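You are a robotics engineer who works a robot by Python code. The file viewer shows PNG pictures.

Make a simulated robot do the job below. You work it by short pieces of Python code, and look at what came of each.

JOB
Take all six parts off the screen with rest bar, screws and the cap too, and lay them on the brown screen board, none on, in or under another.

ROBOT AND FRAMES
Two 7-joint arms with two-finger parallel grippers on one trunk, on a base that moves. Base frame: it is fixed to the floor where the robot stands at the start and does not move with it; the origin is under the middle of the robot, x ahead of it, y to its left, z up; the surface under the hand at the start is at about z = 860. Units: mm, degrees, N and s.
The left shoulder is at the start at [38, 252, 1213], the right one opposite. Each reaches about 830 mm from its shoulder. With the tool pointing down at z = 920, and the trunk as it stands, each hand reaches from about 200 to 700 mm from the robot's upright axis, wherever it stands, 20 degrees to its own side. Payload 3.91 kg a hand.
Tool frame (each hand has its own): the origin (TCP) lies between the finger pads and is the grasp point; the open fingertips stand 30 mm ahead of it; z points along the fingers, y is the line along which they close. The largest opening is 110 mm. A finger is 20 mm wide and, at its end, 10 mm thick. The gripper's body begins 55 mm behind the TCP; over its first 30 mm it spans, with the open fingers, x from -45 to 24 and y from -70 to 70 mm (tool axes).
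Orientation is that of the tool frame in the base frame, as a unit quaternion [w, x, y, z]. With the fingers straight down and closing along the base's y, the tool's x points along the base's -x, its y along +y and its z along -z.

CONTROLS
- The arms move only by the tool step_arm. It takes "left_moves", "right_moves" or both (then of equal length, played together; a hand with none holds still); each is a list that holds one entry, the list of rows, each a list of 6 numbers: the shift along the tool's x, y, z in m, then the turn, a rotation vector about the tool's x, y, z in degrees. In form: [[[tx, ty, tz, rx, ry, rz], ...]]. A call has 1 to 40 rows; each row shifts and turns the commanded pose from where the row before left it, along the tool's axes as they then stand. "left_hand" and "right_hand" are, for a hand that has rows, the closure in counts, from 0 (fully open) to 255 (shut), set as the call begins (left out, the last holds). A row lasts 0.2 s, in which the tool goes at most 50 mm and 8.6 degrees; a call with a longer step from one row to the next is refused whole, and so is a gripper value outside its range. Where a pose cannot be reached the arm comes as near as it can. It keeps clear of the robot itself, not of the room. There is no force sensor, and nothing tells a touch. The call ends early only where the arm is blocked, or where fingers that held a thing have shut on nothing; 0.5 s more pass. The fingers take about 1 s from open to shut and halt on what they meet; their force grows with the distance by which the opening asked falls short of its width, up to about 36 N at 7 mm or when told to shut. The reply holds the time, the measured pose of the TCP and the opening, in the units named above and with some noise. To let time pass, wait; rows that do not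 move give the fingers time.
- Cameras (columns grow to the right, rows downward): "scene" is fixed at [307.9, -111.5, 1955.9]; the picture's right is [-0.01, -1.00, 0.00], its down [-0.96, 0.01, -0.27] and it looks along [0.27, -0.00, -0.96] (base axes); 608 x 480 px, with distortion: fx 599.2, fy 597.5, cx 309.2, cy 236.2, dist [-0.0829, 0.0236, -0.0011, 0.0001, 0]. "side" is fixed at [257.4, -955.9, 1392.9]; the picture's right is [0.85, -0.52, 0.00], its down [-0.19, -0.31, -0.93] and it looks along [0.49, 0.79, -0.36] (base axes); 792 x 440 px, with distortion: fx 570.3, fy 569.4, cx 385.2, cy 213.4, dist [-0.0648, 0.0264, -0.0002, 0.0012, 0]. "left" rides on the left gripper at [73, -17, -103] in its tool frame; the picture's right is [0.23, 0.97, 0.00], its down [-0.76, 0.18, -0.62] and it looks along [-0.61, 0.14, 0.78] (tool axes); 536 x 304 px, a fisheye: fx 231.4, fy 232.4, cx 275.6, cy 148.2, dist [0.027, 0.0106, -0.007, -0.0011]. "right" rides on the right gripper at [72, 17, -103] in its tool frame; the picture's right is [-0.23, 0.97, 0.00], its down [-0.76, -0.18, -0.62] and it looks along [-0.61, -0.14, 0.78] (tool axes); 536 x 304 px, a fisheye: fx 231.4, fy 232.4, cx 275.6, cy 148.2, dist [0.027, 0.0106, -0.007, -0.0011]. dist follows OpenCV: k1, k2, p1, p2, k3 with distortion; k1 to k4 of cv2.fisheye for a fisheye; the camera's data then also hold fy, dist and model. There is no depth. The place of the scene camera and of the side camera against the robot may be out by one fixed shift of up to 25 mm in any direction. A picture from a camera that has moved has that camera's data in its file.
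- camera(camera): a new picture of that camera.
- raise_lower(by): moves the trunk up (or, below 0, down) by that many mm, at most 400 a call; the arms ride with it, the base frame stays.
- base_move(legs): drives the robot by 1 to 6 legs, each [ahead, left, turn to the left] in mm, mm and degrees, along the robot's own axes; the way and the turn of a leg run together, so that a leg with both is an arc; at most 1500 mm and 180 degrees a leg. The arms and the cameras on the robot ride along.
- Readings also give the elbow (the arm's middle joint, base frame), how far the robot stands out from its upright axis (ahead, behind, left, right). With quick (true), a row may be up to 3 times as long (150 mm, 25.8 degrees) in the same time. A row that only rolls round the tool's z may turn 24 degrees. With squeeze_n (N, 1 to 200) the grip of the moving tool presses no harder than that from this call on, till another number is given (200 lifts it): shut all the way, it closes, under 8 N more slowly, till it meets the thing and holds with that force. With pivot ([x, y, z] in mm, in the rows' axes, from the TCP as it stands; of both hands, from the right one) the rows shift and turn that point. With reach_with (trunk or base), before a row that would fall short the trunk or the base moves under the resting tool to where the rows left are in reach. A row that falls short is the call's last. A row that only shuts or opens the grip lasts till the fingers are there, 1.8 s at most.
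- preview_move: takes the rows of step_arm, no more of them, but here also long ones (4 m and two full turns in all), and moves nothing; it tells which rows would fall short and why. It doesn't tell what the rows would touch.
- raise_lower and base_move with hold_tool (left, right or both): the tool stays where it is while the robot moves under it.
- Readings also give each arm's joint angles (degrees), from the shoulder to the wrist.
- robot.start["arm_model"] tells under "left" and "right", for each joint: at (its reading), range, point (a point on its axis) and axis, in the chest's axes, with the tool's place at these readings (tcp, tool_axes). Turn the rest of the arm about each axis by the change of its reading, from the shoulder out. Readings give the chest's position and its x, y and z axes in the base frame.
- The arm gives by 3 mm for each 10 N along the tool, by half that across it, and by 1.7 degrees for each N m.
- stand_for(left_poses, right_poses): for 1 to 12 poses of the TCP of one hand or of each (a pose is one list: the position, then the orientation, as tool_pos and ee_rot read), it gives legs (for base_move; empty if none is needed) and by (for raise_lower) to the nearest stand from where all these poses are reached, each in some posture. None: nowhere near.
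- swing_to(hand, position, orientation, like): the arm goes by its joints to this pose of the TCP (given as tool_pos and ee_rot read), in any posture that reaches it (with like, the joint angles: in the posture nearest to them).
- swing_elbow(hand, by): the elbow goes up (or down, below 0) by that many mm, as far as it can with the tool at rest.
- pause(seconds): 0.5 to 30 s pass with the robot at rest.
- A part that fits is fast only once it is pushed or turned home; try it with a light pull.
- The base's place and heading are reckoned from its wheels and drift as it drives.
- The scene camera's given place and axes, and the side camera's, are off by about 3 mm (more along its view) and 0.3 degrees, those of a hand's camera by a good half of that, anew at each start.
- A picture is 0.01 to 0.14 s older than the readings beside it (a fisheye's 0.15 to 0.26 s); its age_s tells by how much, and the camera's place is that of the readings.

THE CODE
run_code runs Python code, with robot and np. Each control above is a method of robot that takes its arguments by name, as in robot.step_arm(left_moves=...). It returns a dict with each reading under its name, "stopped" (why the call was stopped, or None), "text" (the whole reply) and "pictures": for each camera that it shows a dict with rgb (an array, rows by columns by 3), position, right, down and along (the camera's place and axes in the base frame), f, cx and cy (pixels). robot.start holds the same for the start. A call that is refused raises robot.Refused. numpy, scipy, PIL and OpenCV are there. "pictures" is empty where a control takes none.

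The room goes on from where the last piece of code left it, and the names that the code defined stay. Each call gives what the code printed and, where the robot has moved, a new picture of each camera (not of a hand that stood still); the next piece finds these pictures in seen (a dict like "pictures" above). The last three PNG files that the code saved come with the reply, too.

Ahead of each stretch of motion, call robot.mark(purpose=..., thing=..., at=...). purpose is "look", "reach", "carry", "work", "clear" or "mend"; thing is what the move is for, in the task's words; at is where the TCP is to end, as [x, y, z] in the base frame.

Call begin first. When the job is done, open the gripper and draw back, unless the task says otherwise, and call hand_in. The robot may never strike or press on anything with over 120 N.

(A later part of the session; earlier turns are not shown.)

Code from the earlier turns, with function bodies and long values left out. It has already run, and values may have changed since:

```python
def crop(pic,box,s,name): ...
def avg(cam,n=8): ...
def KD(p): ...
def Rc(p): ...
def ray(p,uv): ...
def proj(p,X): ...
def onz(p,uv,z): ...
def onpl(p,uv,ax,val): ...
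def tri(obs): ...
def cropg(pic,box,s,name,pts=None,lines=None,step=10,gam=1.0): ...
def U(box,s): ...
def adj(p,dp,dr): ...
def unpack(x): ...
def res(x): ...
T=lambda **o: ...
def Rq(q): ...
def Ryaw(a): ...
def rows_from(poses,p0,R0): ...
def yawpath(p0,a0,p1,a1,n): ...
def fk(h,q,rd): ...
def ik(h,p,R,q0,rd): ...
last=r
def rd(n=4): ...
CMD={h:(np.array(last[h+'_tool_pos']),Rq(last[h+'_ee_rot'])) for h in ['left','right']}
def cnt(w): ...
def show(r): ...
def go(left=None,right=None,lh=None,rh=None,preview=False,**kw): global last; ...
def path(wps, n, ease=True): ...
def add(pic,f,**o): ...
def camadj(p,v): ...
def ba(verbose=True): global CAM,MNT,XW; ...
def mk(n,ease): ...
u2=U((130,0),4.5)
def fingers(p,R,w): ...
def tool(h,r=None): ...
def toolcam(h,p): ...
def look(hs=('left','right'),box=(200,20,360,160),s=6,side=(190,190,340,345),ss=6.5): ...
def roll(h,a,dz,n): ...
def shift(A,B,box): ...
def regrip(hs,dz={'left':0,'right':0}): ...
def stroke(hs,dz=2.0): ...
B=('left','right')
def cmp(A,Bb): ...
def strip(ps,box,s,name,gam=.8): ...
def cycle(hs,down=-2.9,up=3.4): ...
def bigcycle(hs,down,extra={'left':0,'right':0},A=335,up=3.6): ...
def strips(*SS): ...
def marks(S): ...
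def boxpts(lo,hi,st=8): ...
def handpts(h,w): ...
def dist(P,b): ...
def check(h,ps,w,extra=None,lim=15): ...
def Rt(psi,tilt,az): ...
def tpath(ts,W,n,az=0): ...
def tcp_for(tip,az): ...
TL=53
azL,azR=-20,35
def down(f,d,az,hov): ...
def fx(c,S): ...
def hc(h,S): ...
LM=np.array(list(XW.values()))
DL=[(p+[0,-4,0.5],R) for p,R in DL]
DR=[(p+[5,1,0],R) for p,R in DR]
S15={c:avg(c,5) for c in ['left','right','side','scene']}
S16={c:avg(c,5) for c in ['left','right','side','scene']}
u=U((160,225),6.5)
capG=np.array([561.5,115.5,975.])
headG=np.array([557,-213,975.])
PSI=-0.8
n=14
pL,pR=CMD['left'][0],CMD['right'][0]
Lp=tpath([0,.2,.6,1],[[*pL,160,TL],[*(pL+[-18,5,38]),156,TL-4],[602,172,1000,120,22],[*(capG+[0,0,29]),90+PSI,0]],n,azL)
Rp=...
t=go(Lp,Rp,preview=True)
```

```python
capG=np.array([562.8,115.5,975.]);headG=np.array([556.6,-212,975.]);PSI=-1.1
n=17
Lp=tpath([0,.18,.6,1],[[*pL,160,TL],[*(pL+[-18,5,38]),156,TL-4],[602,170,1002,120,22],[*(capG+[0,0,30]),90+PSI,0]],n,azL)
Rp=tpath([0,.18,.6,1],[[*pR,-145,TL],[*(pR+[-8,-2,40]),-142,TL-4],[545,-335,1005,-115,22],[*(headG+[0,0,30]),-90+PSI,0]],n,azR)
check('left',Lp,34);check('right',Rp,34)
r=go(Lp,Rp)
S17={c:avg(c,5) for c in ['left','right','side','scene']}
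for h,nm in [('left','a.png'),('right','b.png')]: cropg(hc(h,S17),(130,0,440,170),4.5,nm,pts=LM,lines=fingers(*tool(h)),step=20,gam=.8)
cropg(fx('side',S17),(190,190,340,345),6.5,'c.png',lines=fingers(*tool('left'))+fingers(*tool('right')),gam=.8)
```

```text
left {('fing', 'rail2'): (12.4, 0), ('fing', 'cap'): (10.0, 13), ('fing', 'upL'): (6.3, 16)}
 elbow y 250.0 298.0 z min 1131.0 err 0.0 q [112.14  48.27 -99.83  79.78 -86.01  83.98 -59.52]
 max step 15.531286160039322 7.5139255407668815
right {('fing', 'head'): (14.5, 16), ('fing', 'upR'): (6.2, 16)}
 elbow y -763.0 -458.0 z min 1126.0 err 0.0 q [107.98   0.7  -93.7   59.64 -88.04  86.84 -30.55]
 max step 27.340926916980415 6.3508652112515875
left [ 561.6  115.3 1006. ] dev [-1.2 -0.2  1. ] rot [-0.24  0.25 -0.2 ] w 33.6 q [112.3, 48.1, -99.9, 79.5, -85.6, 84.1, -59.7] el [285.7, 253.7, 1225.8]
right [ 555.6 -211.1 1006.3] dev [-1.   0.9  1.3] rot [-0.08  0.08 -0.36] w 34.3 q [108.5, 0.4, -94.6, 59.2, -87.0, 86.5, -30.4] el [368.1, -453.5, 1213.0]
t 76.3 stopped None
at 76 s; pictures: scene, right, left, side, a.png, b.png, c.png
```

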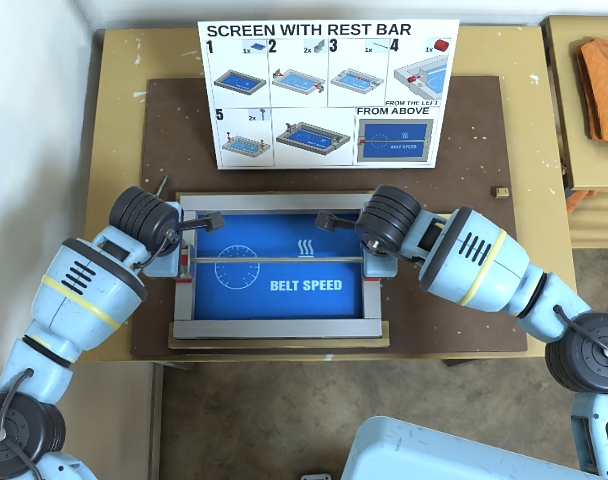

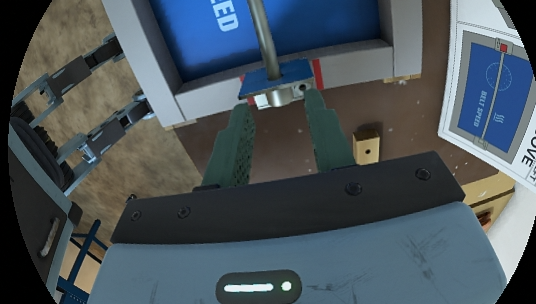

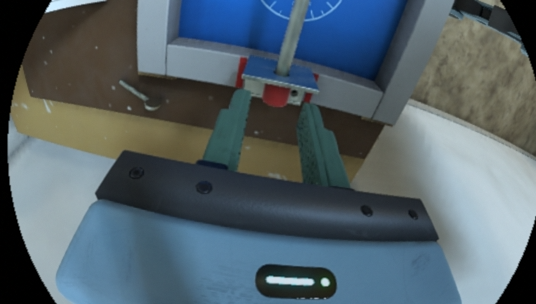

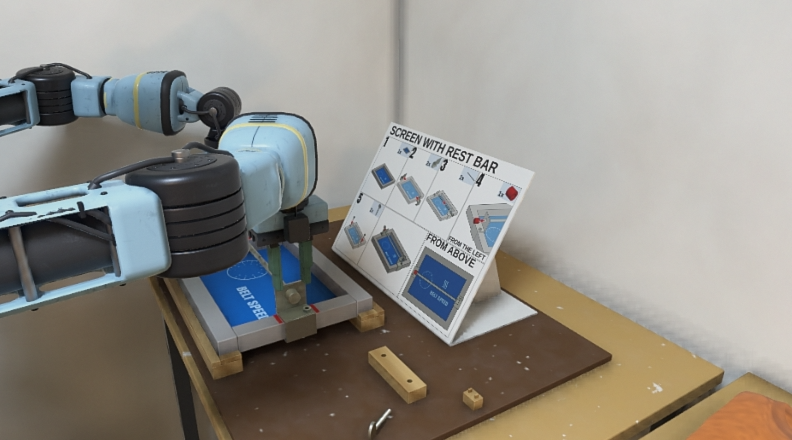

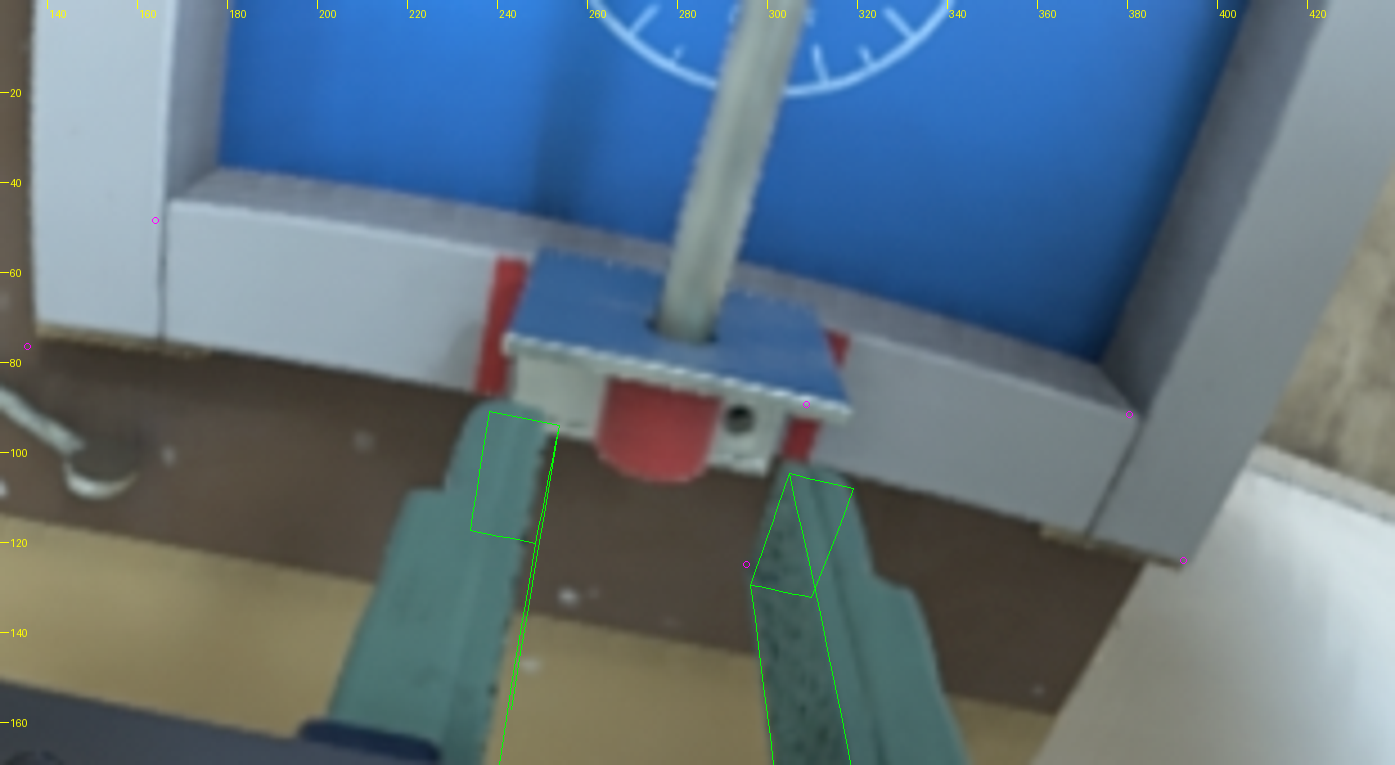

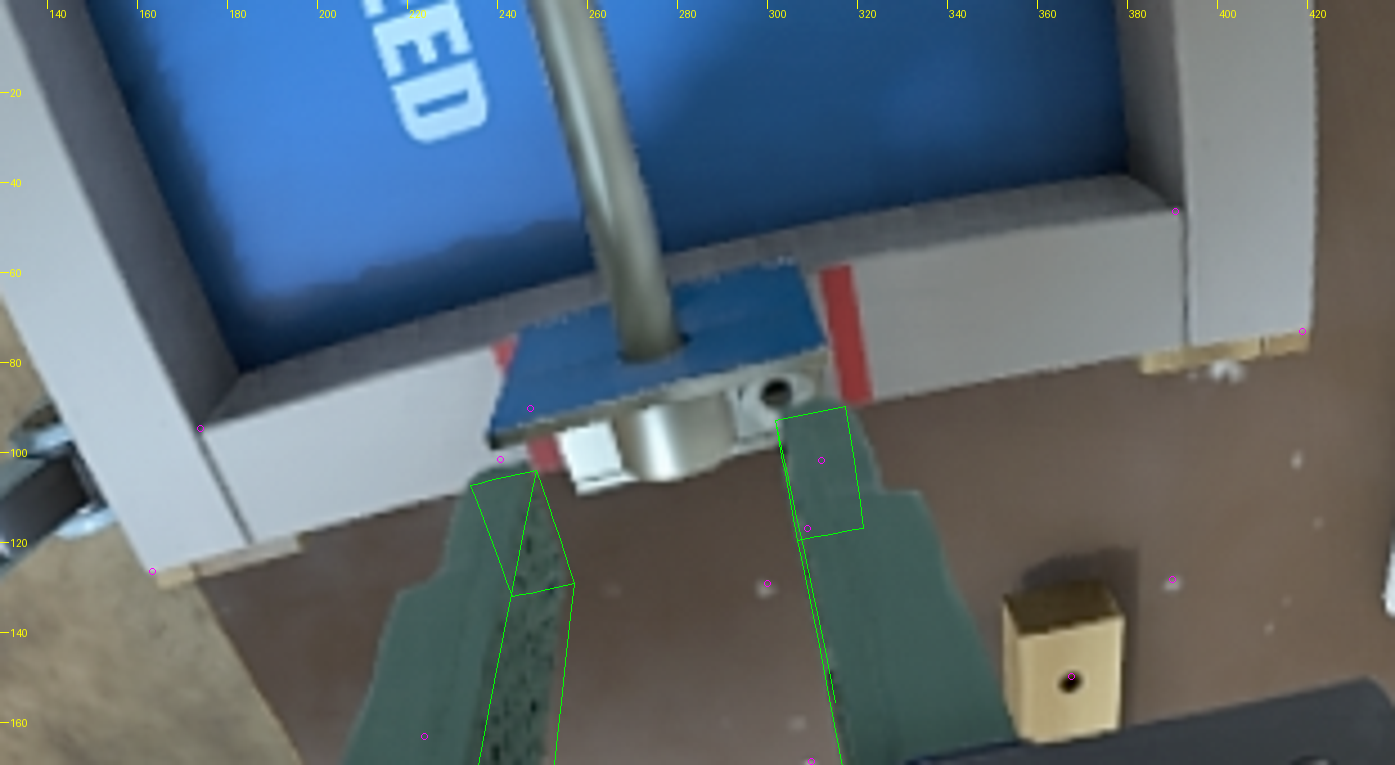

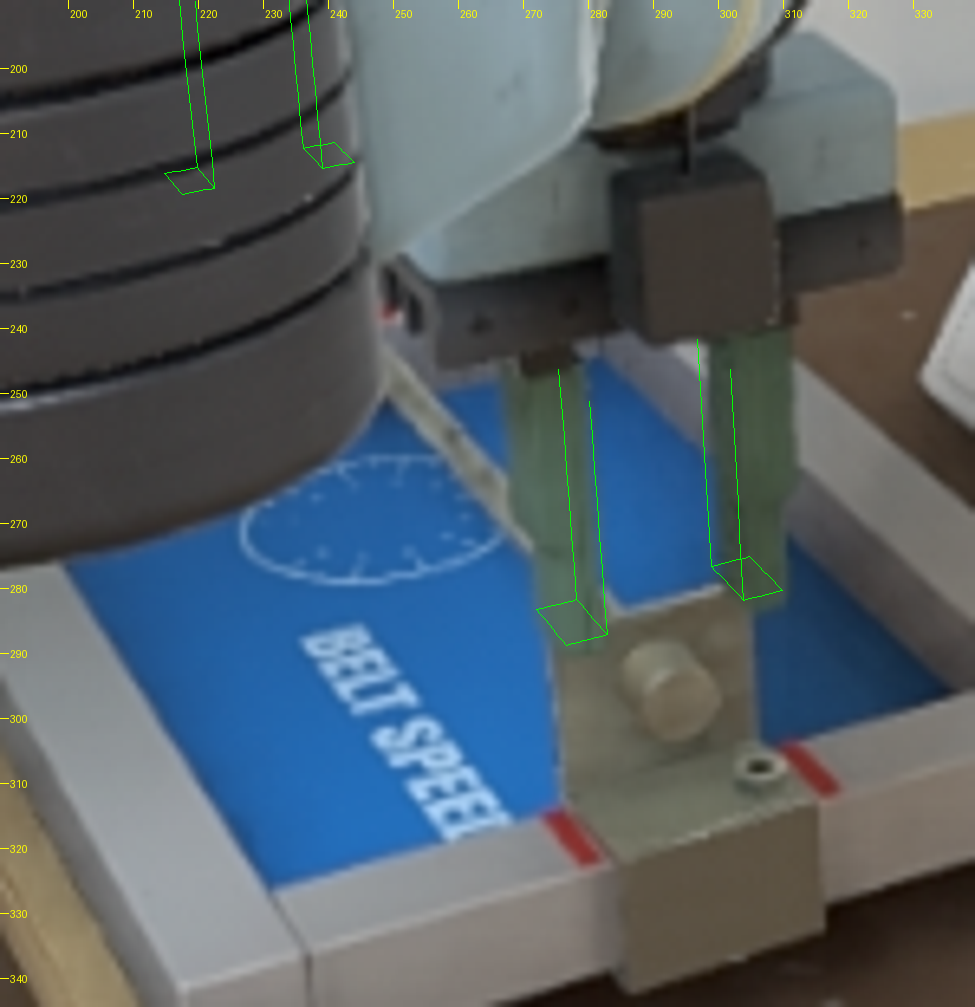

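```python
for h,fp,up,other in [('left',[(545,408),(782,460)],[(505,333),(503,350),(851,403),(851,421)],[(598,440),(712,450),(663,315),(722,315),(735,5),(805,5)]),('right',[(530,462),(775,408)],[(490,432),(490,450),(827,345),(829,360)],[(620,440),(733,420),(617,335),(678,325),(528,3),(600,3)])]:
    c=hc(h,S17);F=np.array([onz(c,u2(*p),975) for p in fp]);Uu=np.array([onz(c,u2(*p),968) for p in up])
    print(h,'cam',c['position']-CMD[h][0],'\nfingers',F,F.mean(0),'\nupright',Uu,'\nother',np.array([onz(c,u2(*p),952) for p in other]))
```

```text
left cam [ 15.91 -74.99 103.79] 
fingers [[580.48 103.01 975.  ]
 [545.8  104.15 975.  ]] [563.14 103.58 975.  ] 
upright [[588.04  95.67 968.  ]
 [587.96  98.31 968.  ]
 [536.57  95.98 968.  ]
 [535.68  98.8  968.  ]] 
other [[571.19 117.86 952.  ]
 [552.17 115.81 952.  ]
 [565.2   94.22 952.  ]
 [556.18  92.27 952.  ]
 [565.36  45.43 952.  ]
 [555.81  43.01 952.  ]]
right cam [ 16.25  73.5  102.76] 
fingers [[ 537.8  -199.82  975.  ]
 [ 573.32 -200.37  975.  ]] [ 555.56 -200.09  975.  ] 
upright [[ 531.75 -196.66  968.  ]
 [ 530.76 -199.49  968.  ]
 [ 582.56 -195.65  968.  ]
 [ 582.43 -197.99  968.  ]] 
other [[ 547.42 -210.47  952.  ]
 [ 566.27 -211.56  952.  ]
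 [ 551.93 -192.61  952.  ]
 [ 561.56 -193.41  952.  ]
 [ 553.61 -140.08  952.  ]
 [ 563.22 -142.94  952.  ]]
at 76 s; pictures: none, as the robot has not moved
```

```python
capG=np.array([561.6,113.8,974.5]);headG=np.array([557.5,-212.3,974.5])
r=go(path([[*CMD['left'][0],90+PSI],[*capG,90+PSI]],4),path([[*CMD['right'][0],-90+PSI],[*headG,-90+PSI]],4))
if not r['stopped'] and max(abs(r[h+'_tool_pos'][2]-974.5) for h in B)<4:
    r=go([CMD['left']],[CMD['right']],lh=255,rh=255)
S18=look()
```

```text
left [561.8 112.9 976.5] dev [ 0.2 -0.9  2. ] rot [-0.24  0.08  0.13] w 33.6 q [110.2, 47.6, -102.2, 79.1, -86.1, 80.1, -59.5] el [287.5, 249.6, 1216.3]
right [ 556.4 -210.5  972.2] dev [-1.1  1.8 -2.3] rot [ 0.    0.   -0.52] w 34.3 q [105.6, 0.0, -96.0, 58.1, -88.7, 83.7, -30.8] el [367.8, -453.8, 1194.9]
t 77.4 stopped None
left [561.9 113.  976.4] dev [ 0.3 -0.8  1.9] rot [-0.24  0.08 -0.03] w 18.4 q [110.2, 47.6, -102.2, 79.1, -86.1, 80.1, -59.5] el [287.5, 249.6, 1216.3]
right [ 556.2 -210.4  972.2] dev [-1.3  1.9 -2.3] rot [ 0.08 -0.08 -0.03] w 18.8 q [105.6, 0.1, -96.0, 58.2, -88.7, 83.7, -31.3] el [367.8, -453.8, 1194.9]
t 78.2 stopped None
left by cam [ 0.9   0.9  -0.72]
right by cam [-0.99  3.4  -2.47]
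at 78 s; pictures: scene, right, left, side, a.png, b.png, c.png
```

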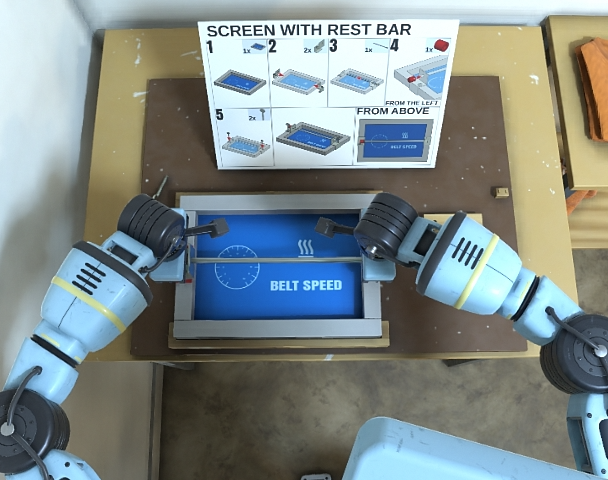

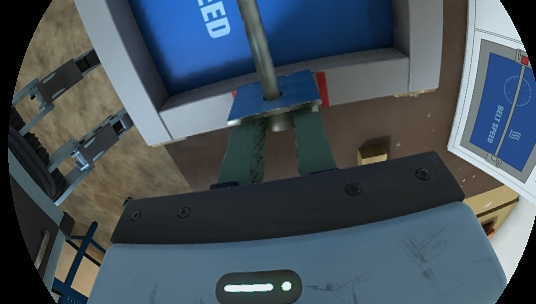

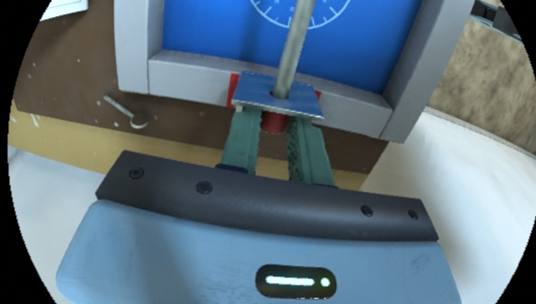

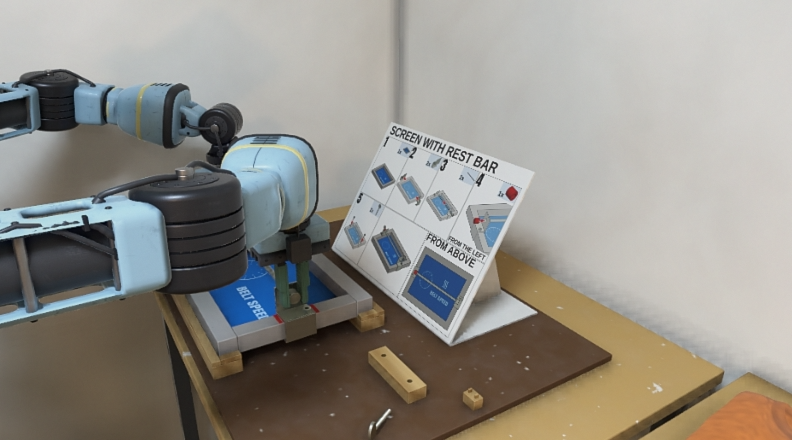

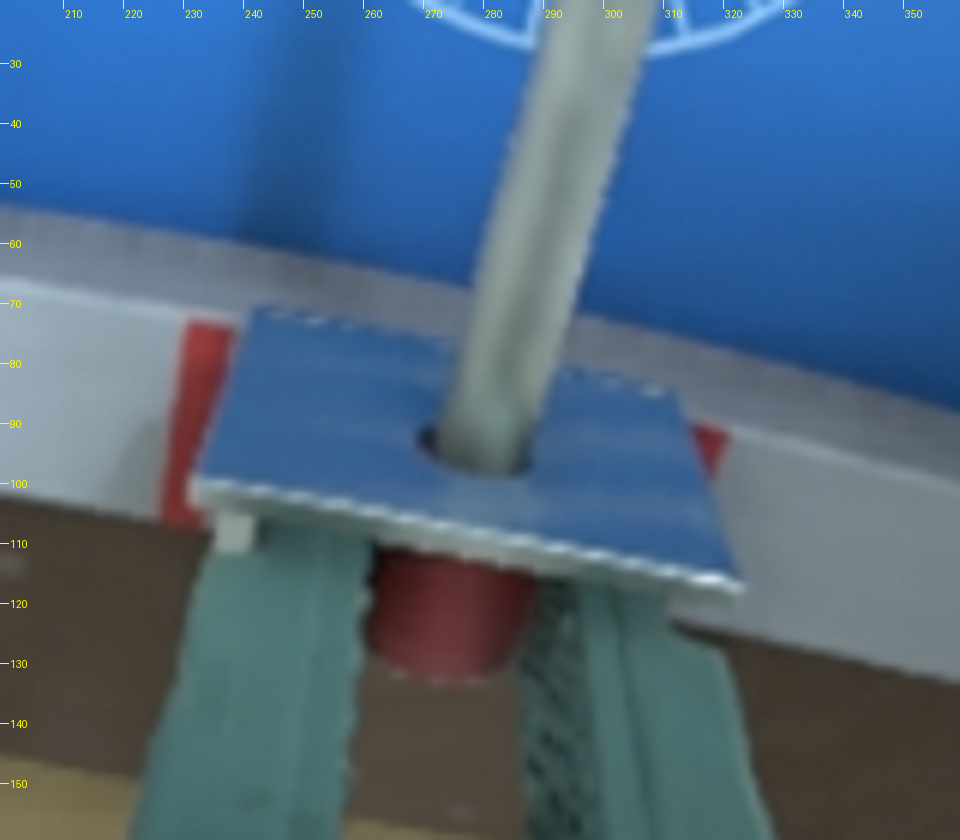

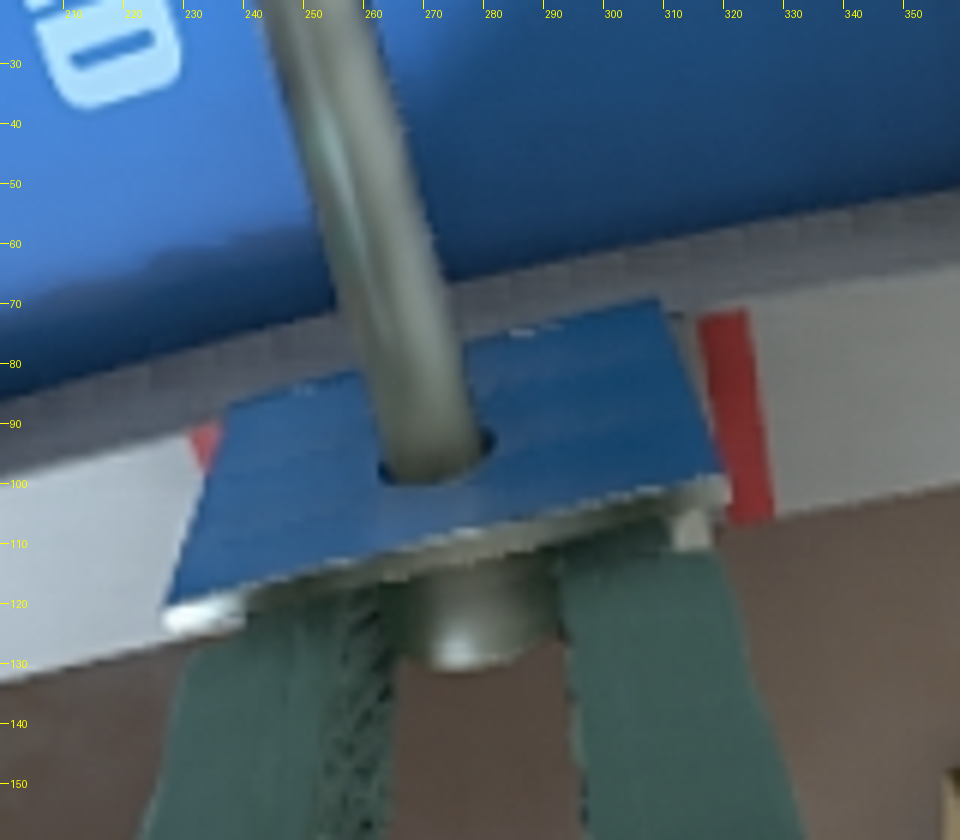

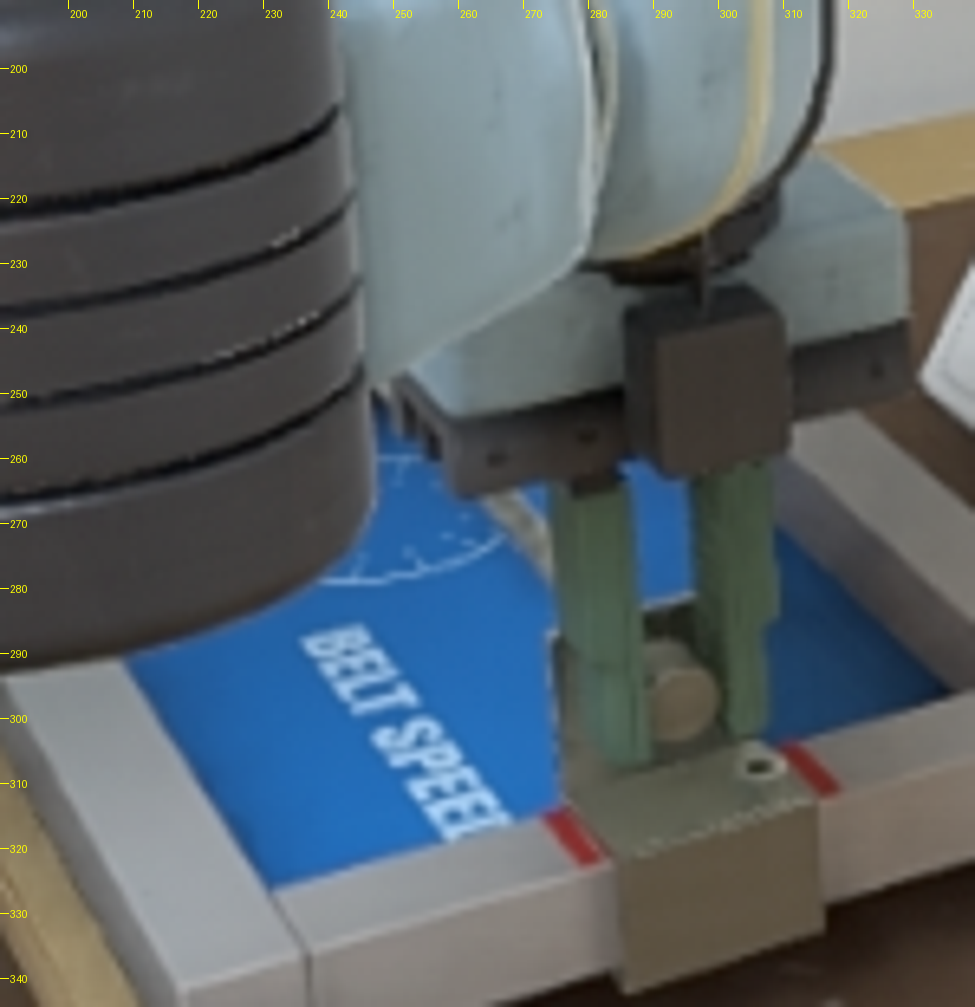

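```python
ax=np.array([np.sin(np.radians(1.1)),np.cos(np.radians(1.1)),0])
def lin(h,d,n): 
    p,R=CMD[h];return [(p+np.array(d,float)*t,R) for t in np.linspace(0,1,n+1)[1:]]
robot.mark(purpose='work',thing='cap',at=[float(v) for v in capG+ax*30])
r=go(lin('left',ax*10,4))
S19=look()
print(marks(S19)-marks(S18))
```

```text
left [562.1 124.6 974.9] dev [0.31 0.8  0.4 ] rot [-0.24  0.08  0.13] w 18.4 q [110.1, 48.5, -102.1, 78.7, -86.1, 80.1, -60.8] el [284.9, 252.3, 1214.3]
right [ 556.2 -210.   972.2] dev [-1.3  2.3 -2.3] rot [ 0.08 -0.08 -0.03] w 18.8 q [105.6, 0.0, -96.0, 58.2, -88.7, 83.7, -31.3] el [367.8, -453.8, 1194.9]
t 79.4 stopped None
left by cam [ 0.07  0.2  -0.02]
right by cam [-1.02  3.88 -2.44]
[[-0.05 -0.11]
 [-0.    0.04]
 [ 0.    0.  ]]
at 79 s; pictures: scene, left, side, a.png, b.png, c.png
```

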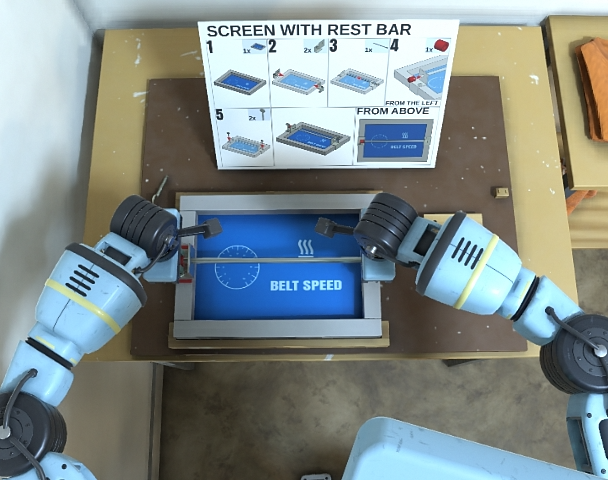

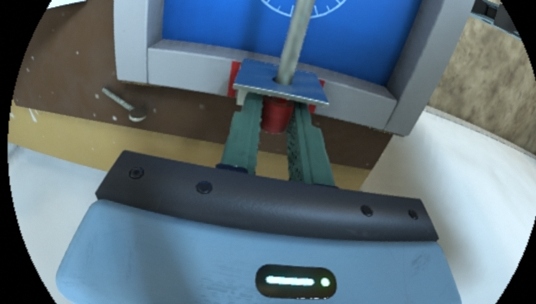

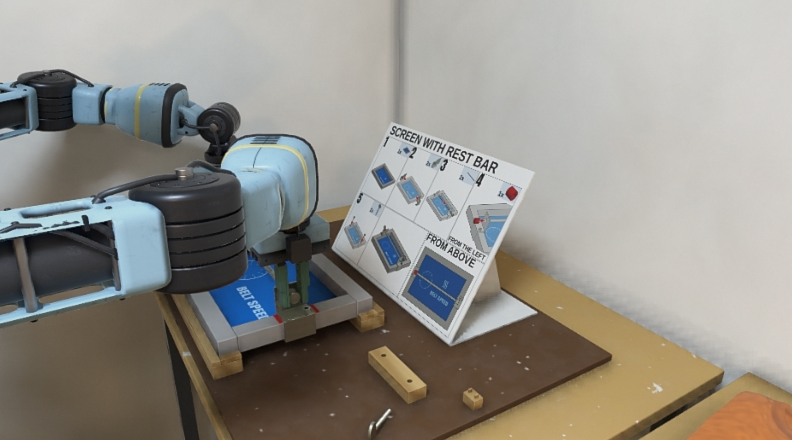

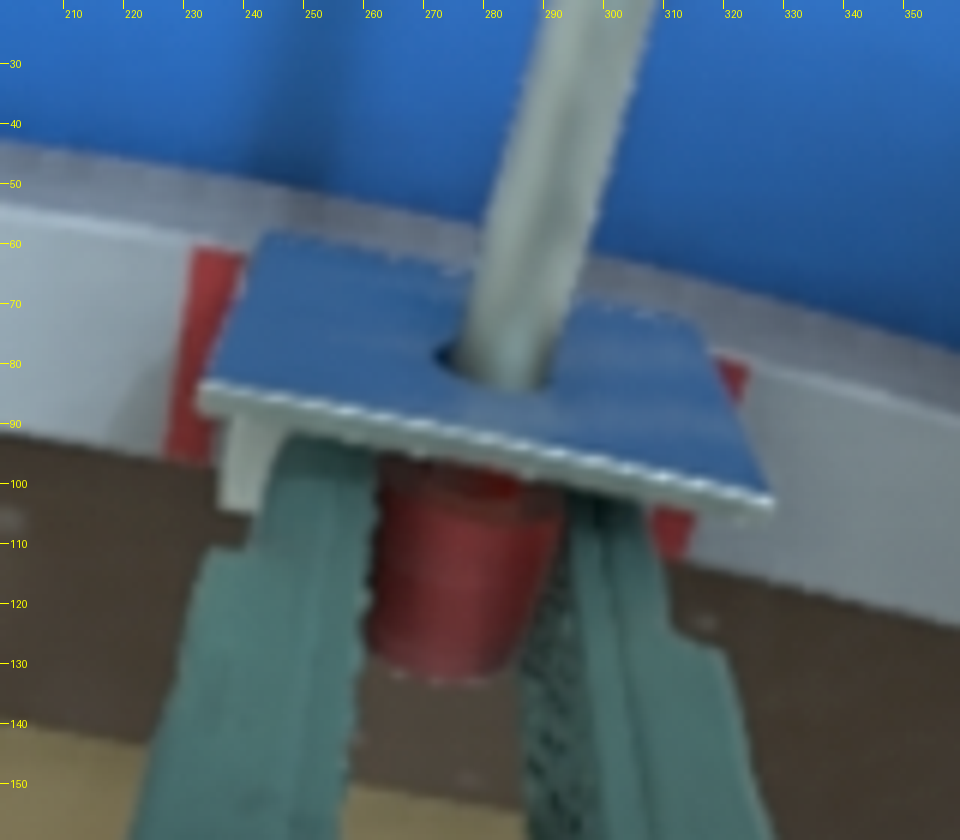

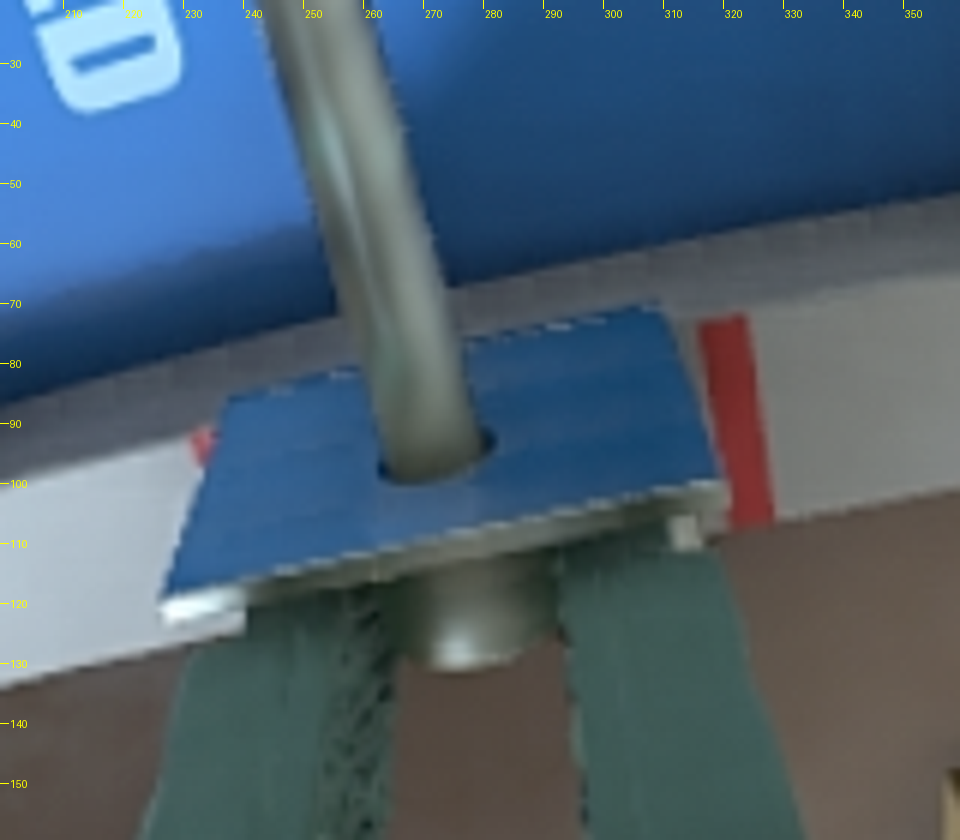

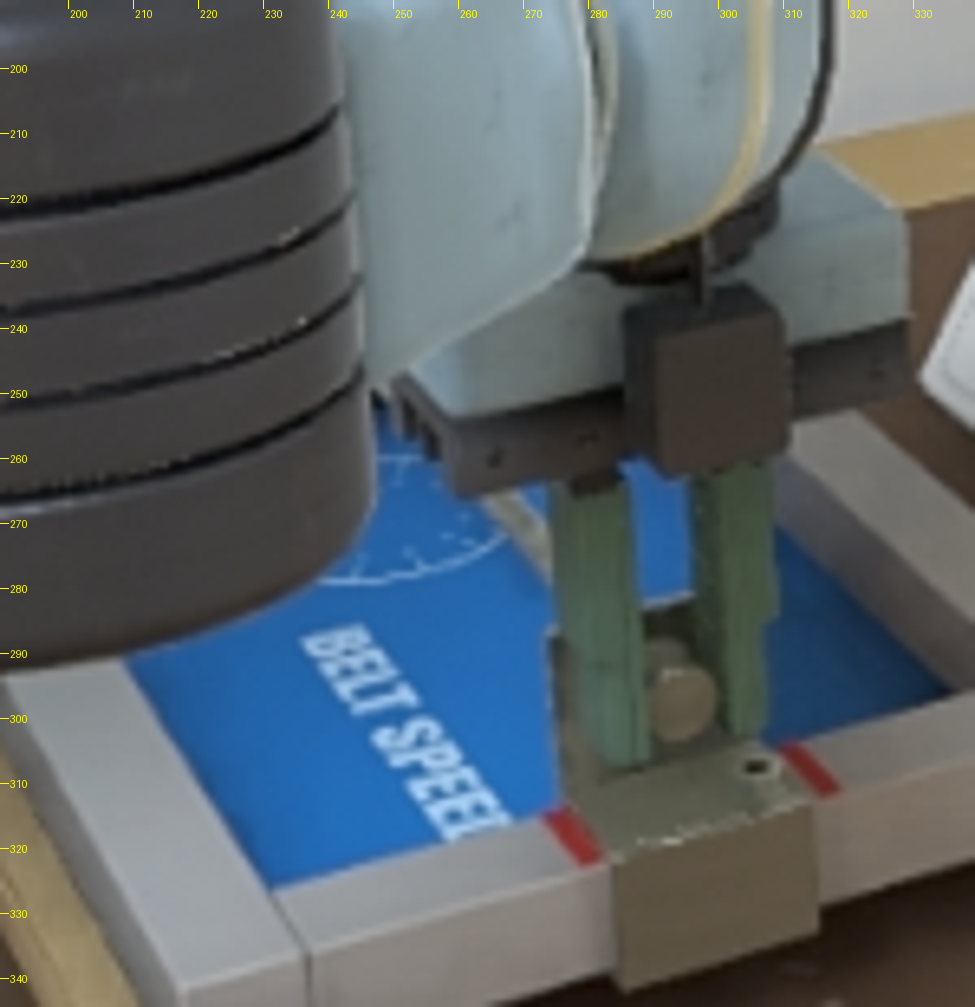

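```python
p0=CMD['left'][0];capP=np.array([628,184,900.3])
Lp=lin('left',ax*16,2)
Lp+=tpath([0,.35,.75,1],[[*(p0+ax*16),90+PSI],[585,172,968,90+PSI],[624,184,922,90+PSI],[*capP,90+PSI]],9)
check('left',Lp,19,boxpts((-10,-9,14),(12,9,32),4))
print('screw',onz(hc('left',S19),(138,114),878),onz(hc('left',S19),(103,90),871))
t=go(Lp,preview=True)
if 'every row' in t:
    robot.mark(purpose='carry',thing='cap',at=[float(v) for v in capP])
    r=go(Lp)
    S20={c:avg(c,5) for c in ['left','side','scene']}
    cropg(hc('left',S20),(130,0,440,170),4.5,'a.png',pts=LM,lines=fingers(*tool('left')),step=20,gam=.7);print(toolcam('left',S20['left'])[0])
```

```text
left {('fing', 'cap'): (-0.3, 0), ('held', 'cap'): (-4.3, 0), ('fing', 'board'): (2.3, 10), ('held', 'board'): (0.3, 10)}
 elbow y 187.0 256.0 z min 1167.0 err 0.0 q [  99.69   34.83 -100.76   40.94  -82.65   74.92  -84.81]
 max step 19.788254472978146 0.0
screw [701.95 190.47 878.  ] [751.29 169.75 871.  ]
every row is in reach
left [627.  183.7 904. ] dev [-1.  -0.3  3.7] rot [-0.24  0.08  0.13] w 18.4 q [99.6, 34.5, -99.5, 40.2, -83.1, 75.9, -85.2] el [329.0, 186.0, 1165.9]
right [ 557.4 -211.5  972.7] dev [-0.1  0.8 -1.8] rot [-0.   -0.16 -0.11] w 18.8 q [105.5, 0.0, -96.1, 58.1, -88.8, 83.6, -31.1] el [368.0, -451.9, 1195.6]
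t 82.0 stopped None
[629.62 184.17 904.02]
at 82 s; pictures: scene, left, side, a.png
```

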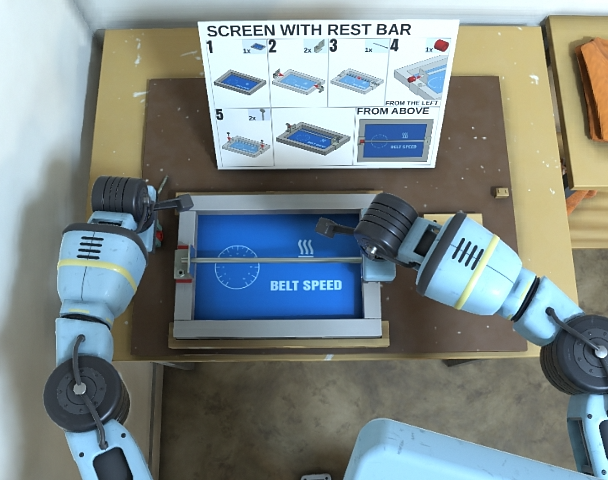

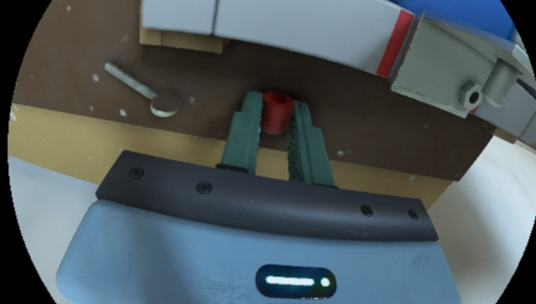

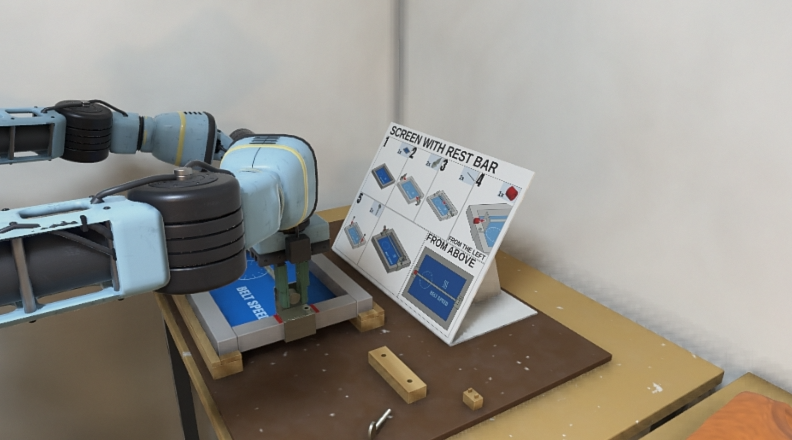

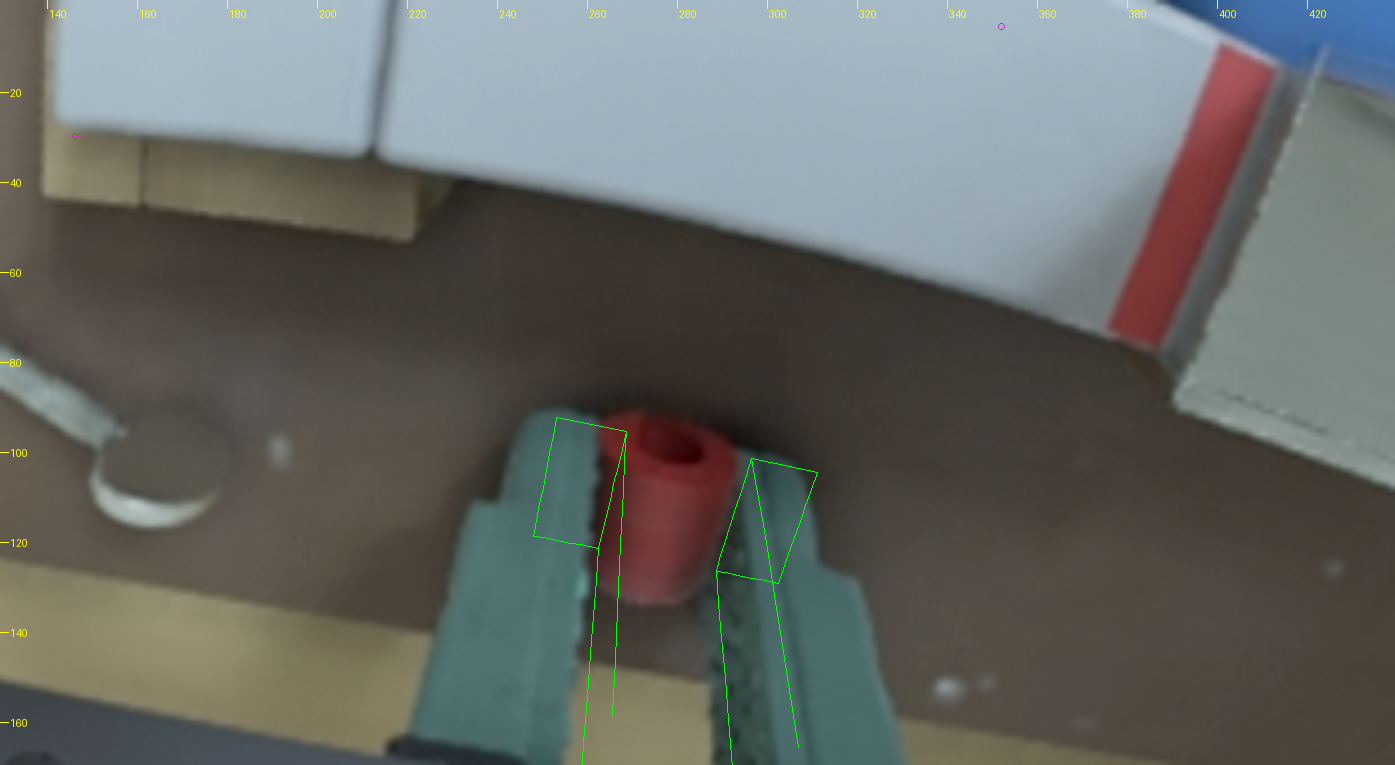

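```python
c=hc('left',S20)
A=np.array([onz(c,u2(*p),920) for p in [(55,125),(373,157),(1133,340),(1247,55)]]);print(A,np.linalg.norm(A-A[0],axis=1))
print('marks by scene',[onz(CAM['scene'],u(*p),920.5) for p in [(150,144),(150,364),(1372,133),(1375,353)]])
c19=hc('left',S19)
cropg(c19,(80,60,200,140),9,'a.png',gam=.7);cropg(c,(70,30,210,130),8,'b.png',gam=.7)
print(fk('left',last['left_joint angles'],last)[0],last['chest position'])
```

```text
[[695.09 129.61 920.  ]
 [665.26 129.95 920.  ]
 [595.4  130.73 920.  ]
 [595.31 102.19 920.  ]] [  0.    29.83  99.7  103.48]
marks by scene [array([594.6 , 121.33, 920.5 ]), array([532.6 , 119.28, 920.5 ]), array([ 590.3 , -215.38,  920.5 ]), array([ 528.52, -213.2 ,  920.5 ])]
[627.73 182.39 904.24] [17.7, -228.5, 1217.9]
at 82 s; pictures: a.png, b.png
```

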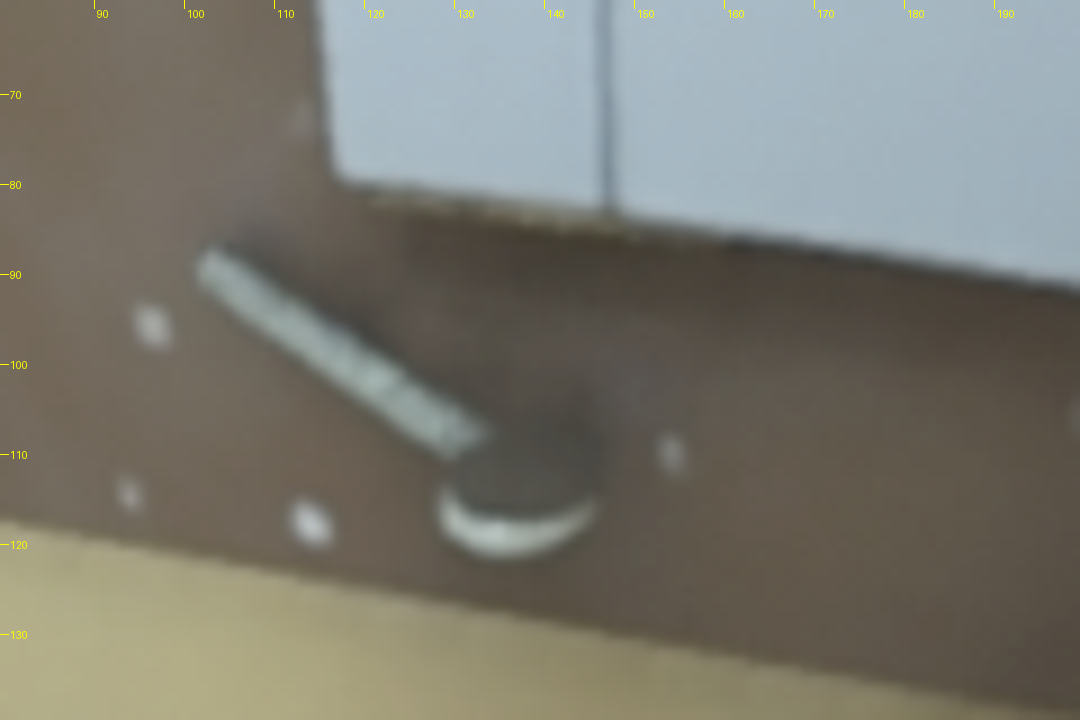

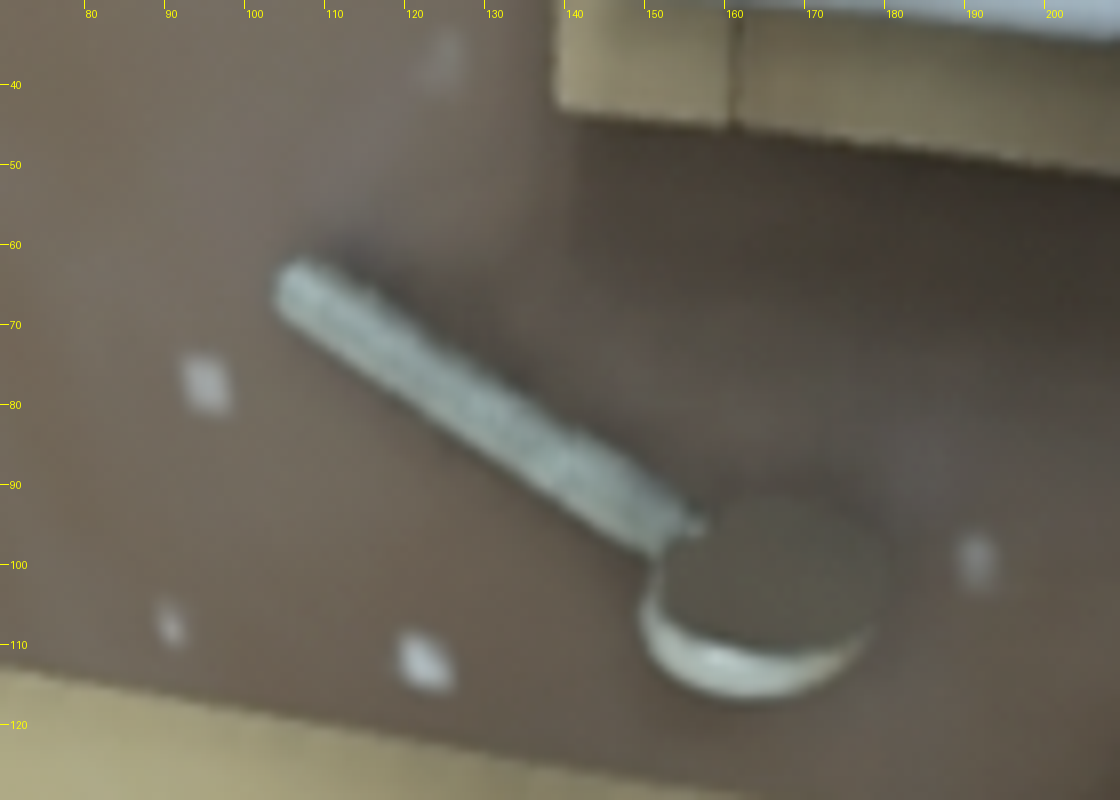

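```python
ua=U((80,60),9);ub=U((70,30),8)
zs=[]
for a,b in [((311,523),(426,661)),((671,452),(977,562)),((152,326),(205,384))]:
    X,e=tri([(c19,ua(*a)),(c,ub(*b))]);print(X,e);zs.append(X[2])
gap=904-33.3-np.mean(zs);print('gap',gap)
robot.mark(purpose='clear',thing='cap',at=[628,184,990])
dz=float(np.clip(gap,0,2))
if dz>1: r=go(lin('left',[0,0,-dz],1))
r=go([CMD['left']]*2,lh=cnt(27))
S21={c:avg(c,5) for c in ['left','scene']}
cropg(hc('left',S21),(190,40,536,170),4.5,'a.png',step=20,gam=.7)
cropg(fx('scene',S21),(145,215,225,295),11,'b.png',gam=.8)
```

```text
[762.79 224.76 845.42] [0.5, 0.5]
[690.04 193.58 860.16] [0.0, 0.0]
[765.82 179.48 869.73] [1.0, 1.0]
gap 12.263317728259835
left [627.1 183.7 903.9] dev [-0.9 -0.3  5.6] rot [-0.16  0.    0.13] w 18.4 q [99.6, 34.6, -99.5, 40.3, -83.3, 75.8, -85.0] el [329.0, 186.0, 1165.9]
right [ 557.4 -211.6  972.8] dev [-0.1  0.7 -1.7] rot [-0.   -0.16 -0.11] w 18.8 q [105.5, 0.0, -96.1, 58.1, -88.7, 83.7, -31.1] el [369.4, -453.8, 1194.4]
t 82.4 stopped None
left [626.5 181.5 901.2] dev [-1.5 -2.5  2.9] rot [-0.16  0.    0.21] w 28.0 q [99.5, 34.6, -99.6, 40.6, -83.4, 75.6, -84.7] el [329.0, 186.0, 1165.9]
right [ 557.4 -211.6  972.7] dev [-0.1  0.7 -1.8] rot [-0.   -0.16 -0.11] w 18.8 q [105.5, 0.1, -96.0, 58.2, -88.7, 83.7, -31.1] el [369.4, -453.8, 1194.4]
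t 83.2 stopped None
at 83 s; pictures: scene, left, side, a.png, b.png
```

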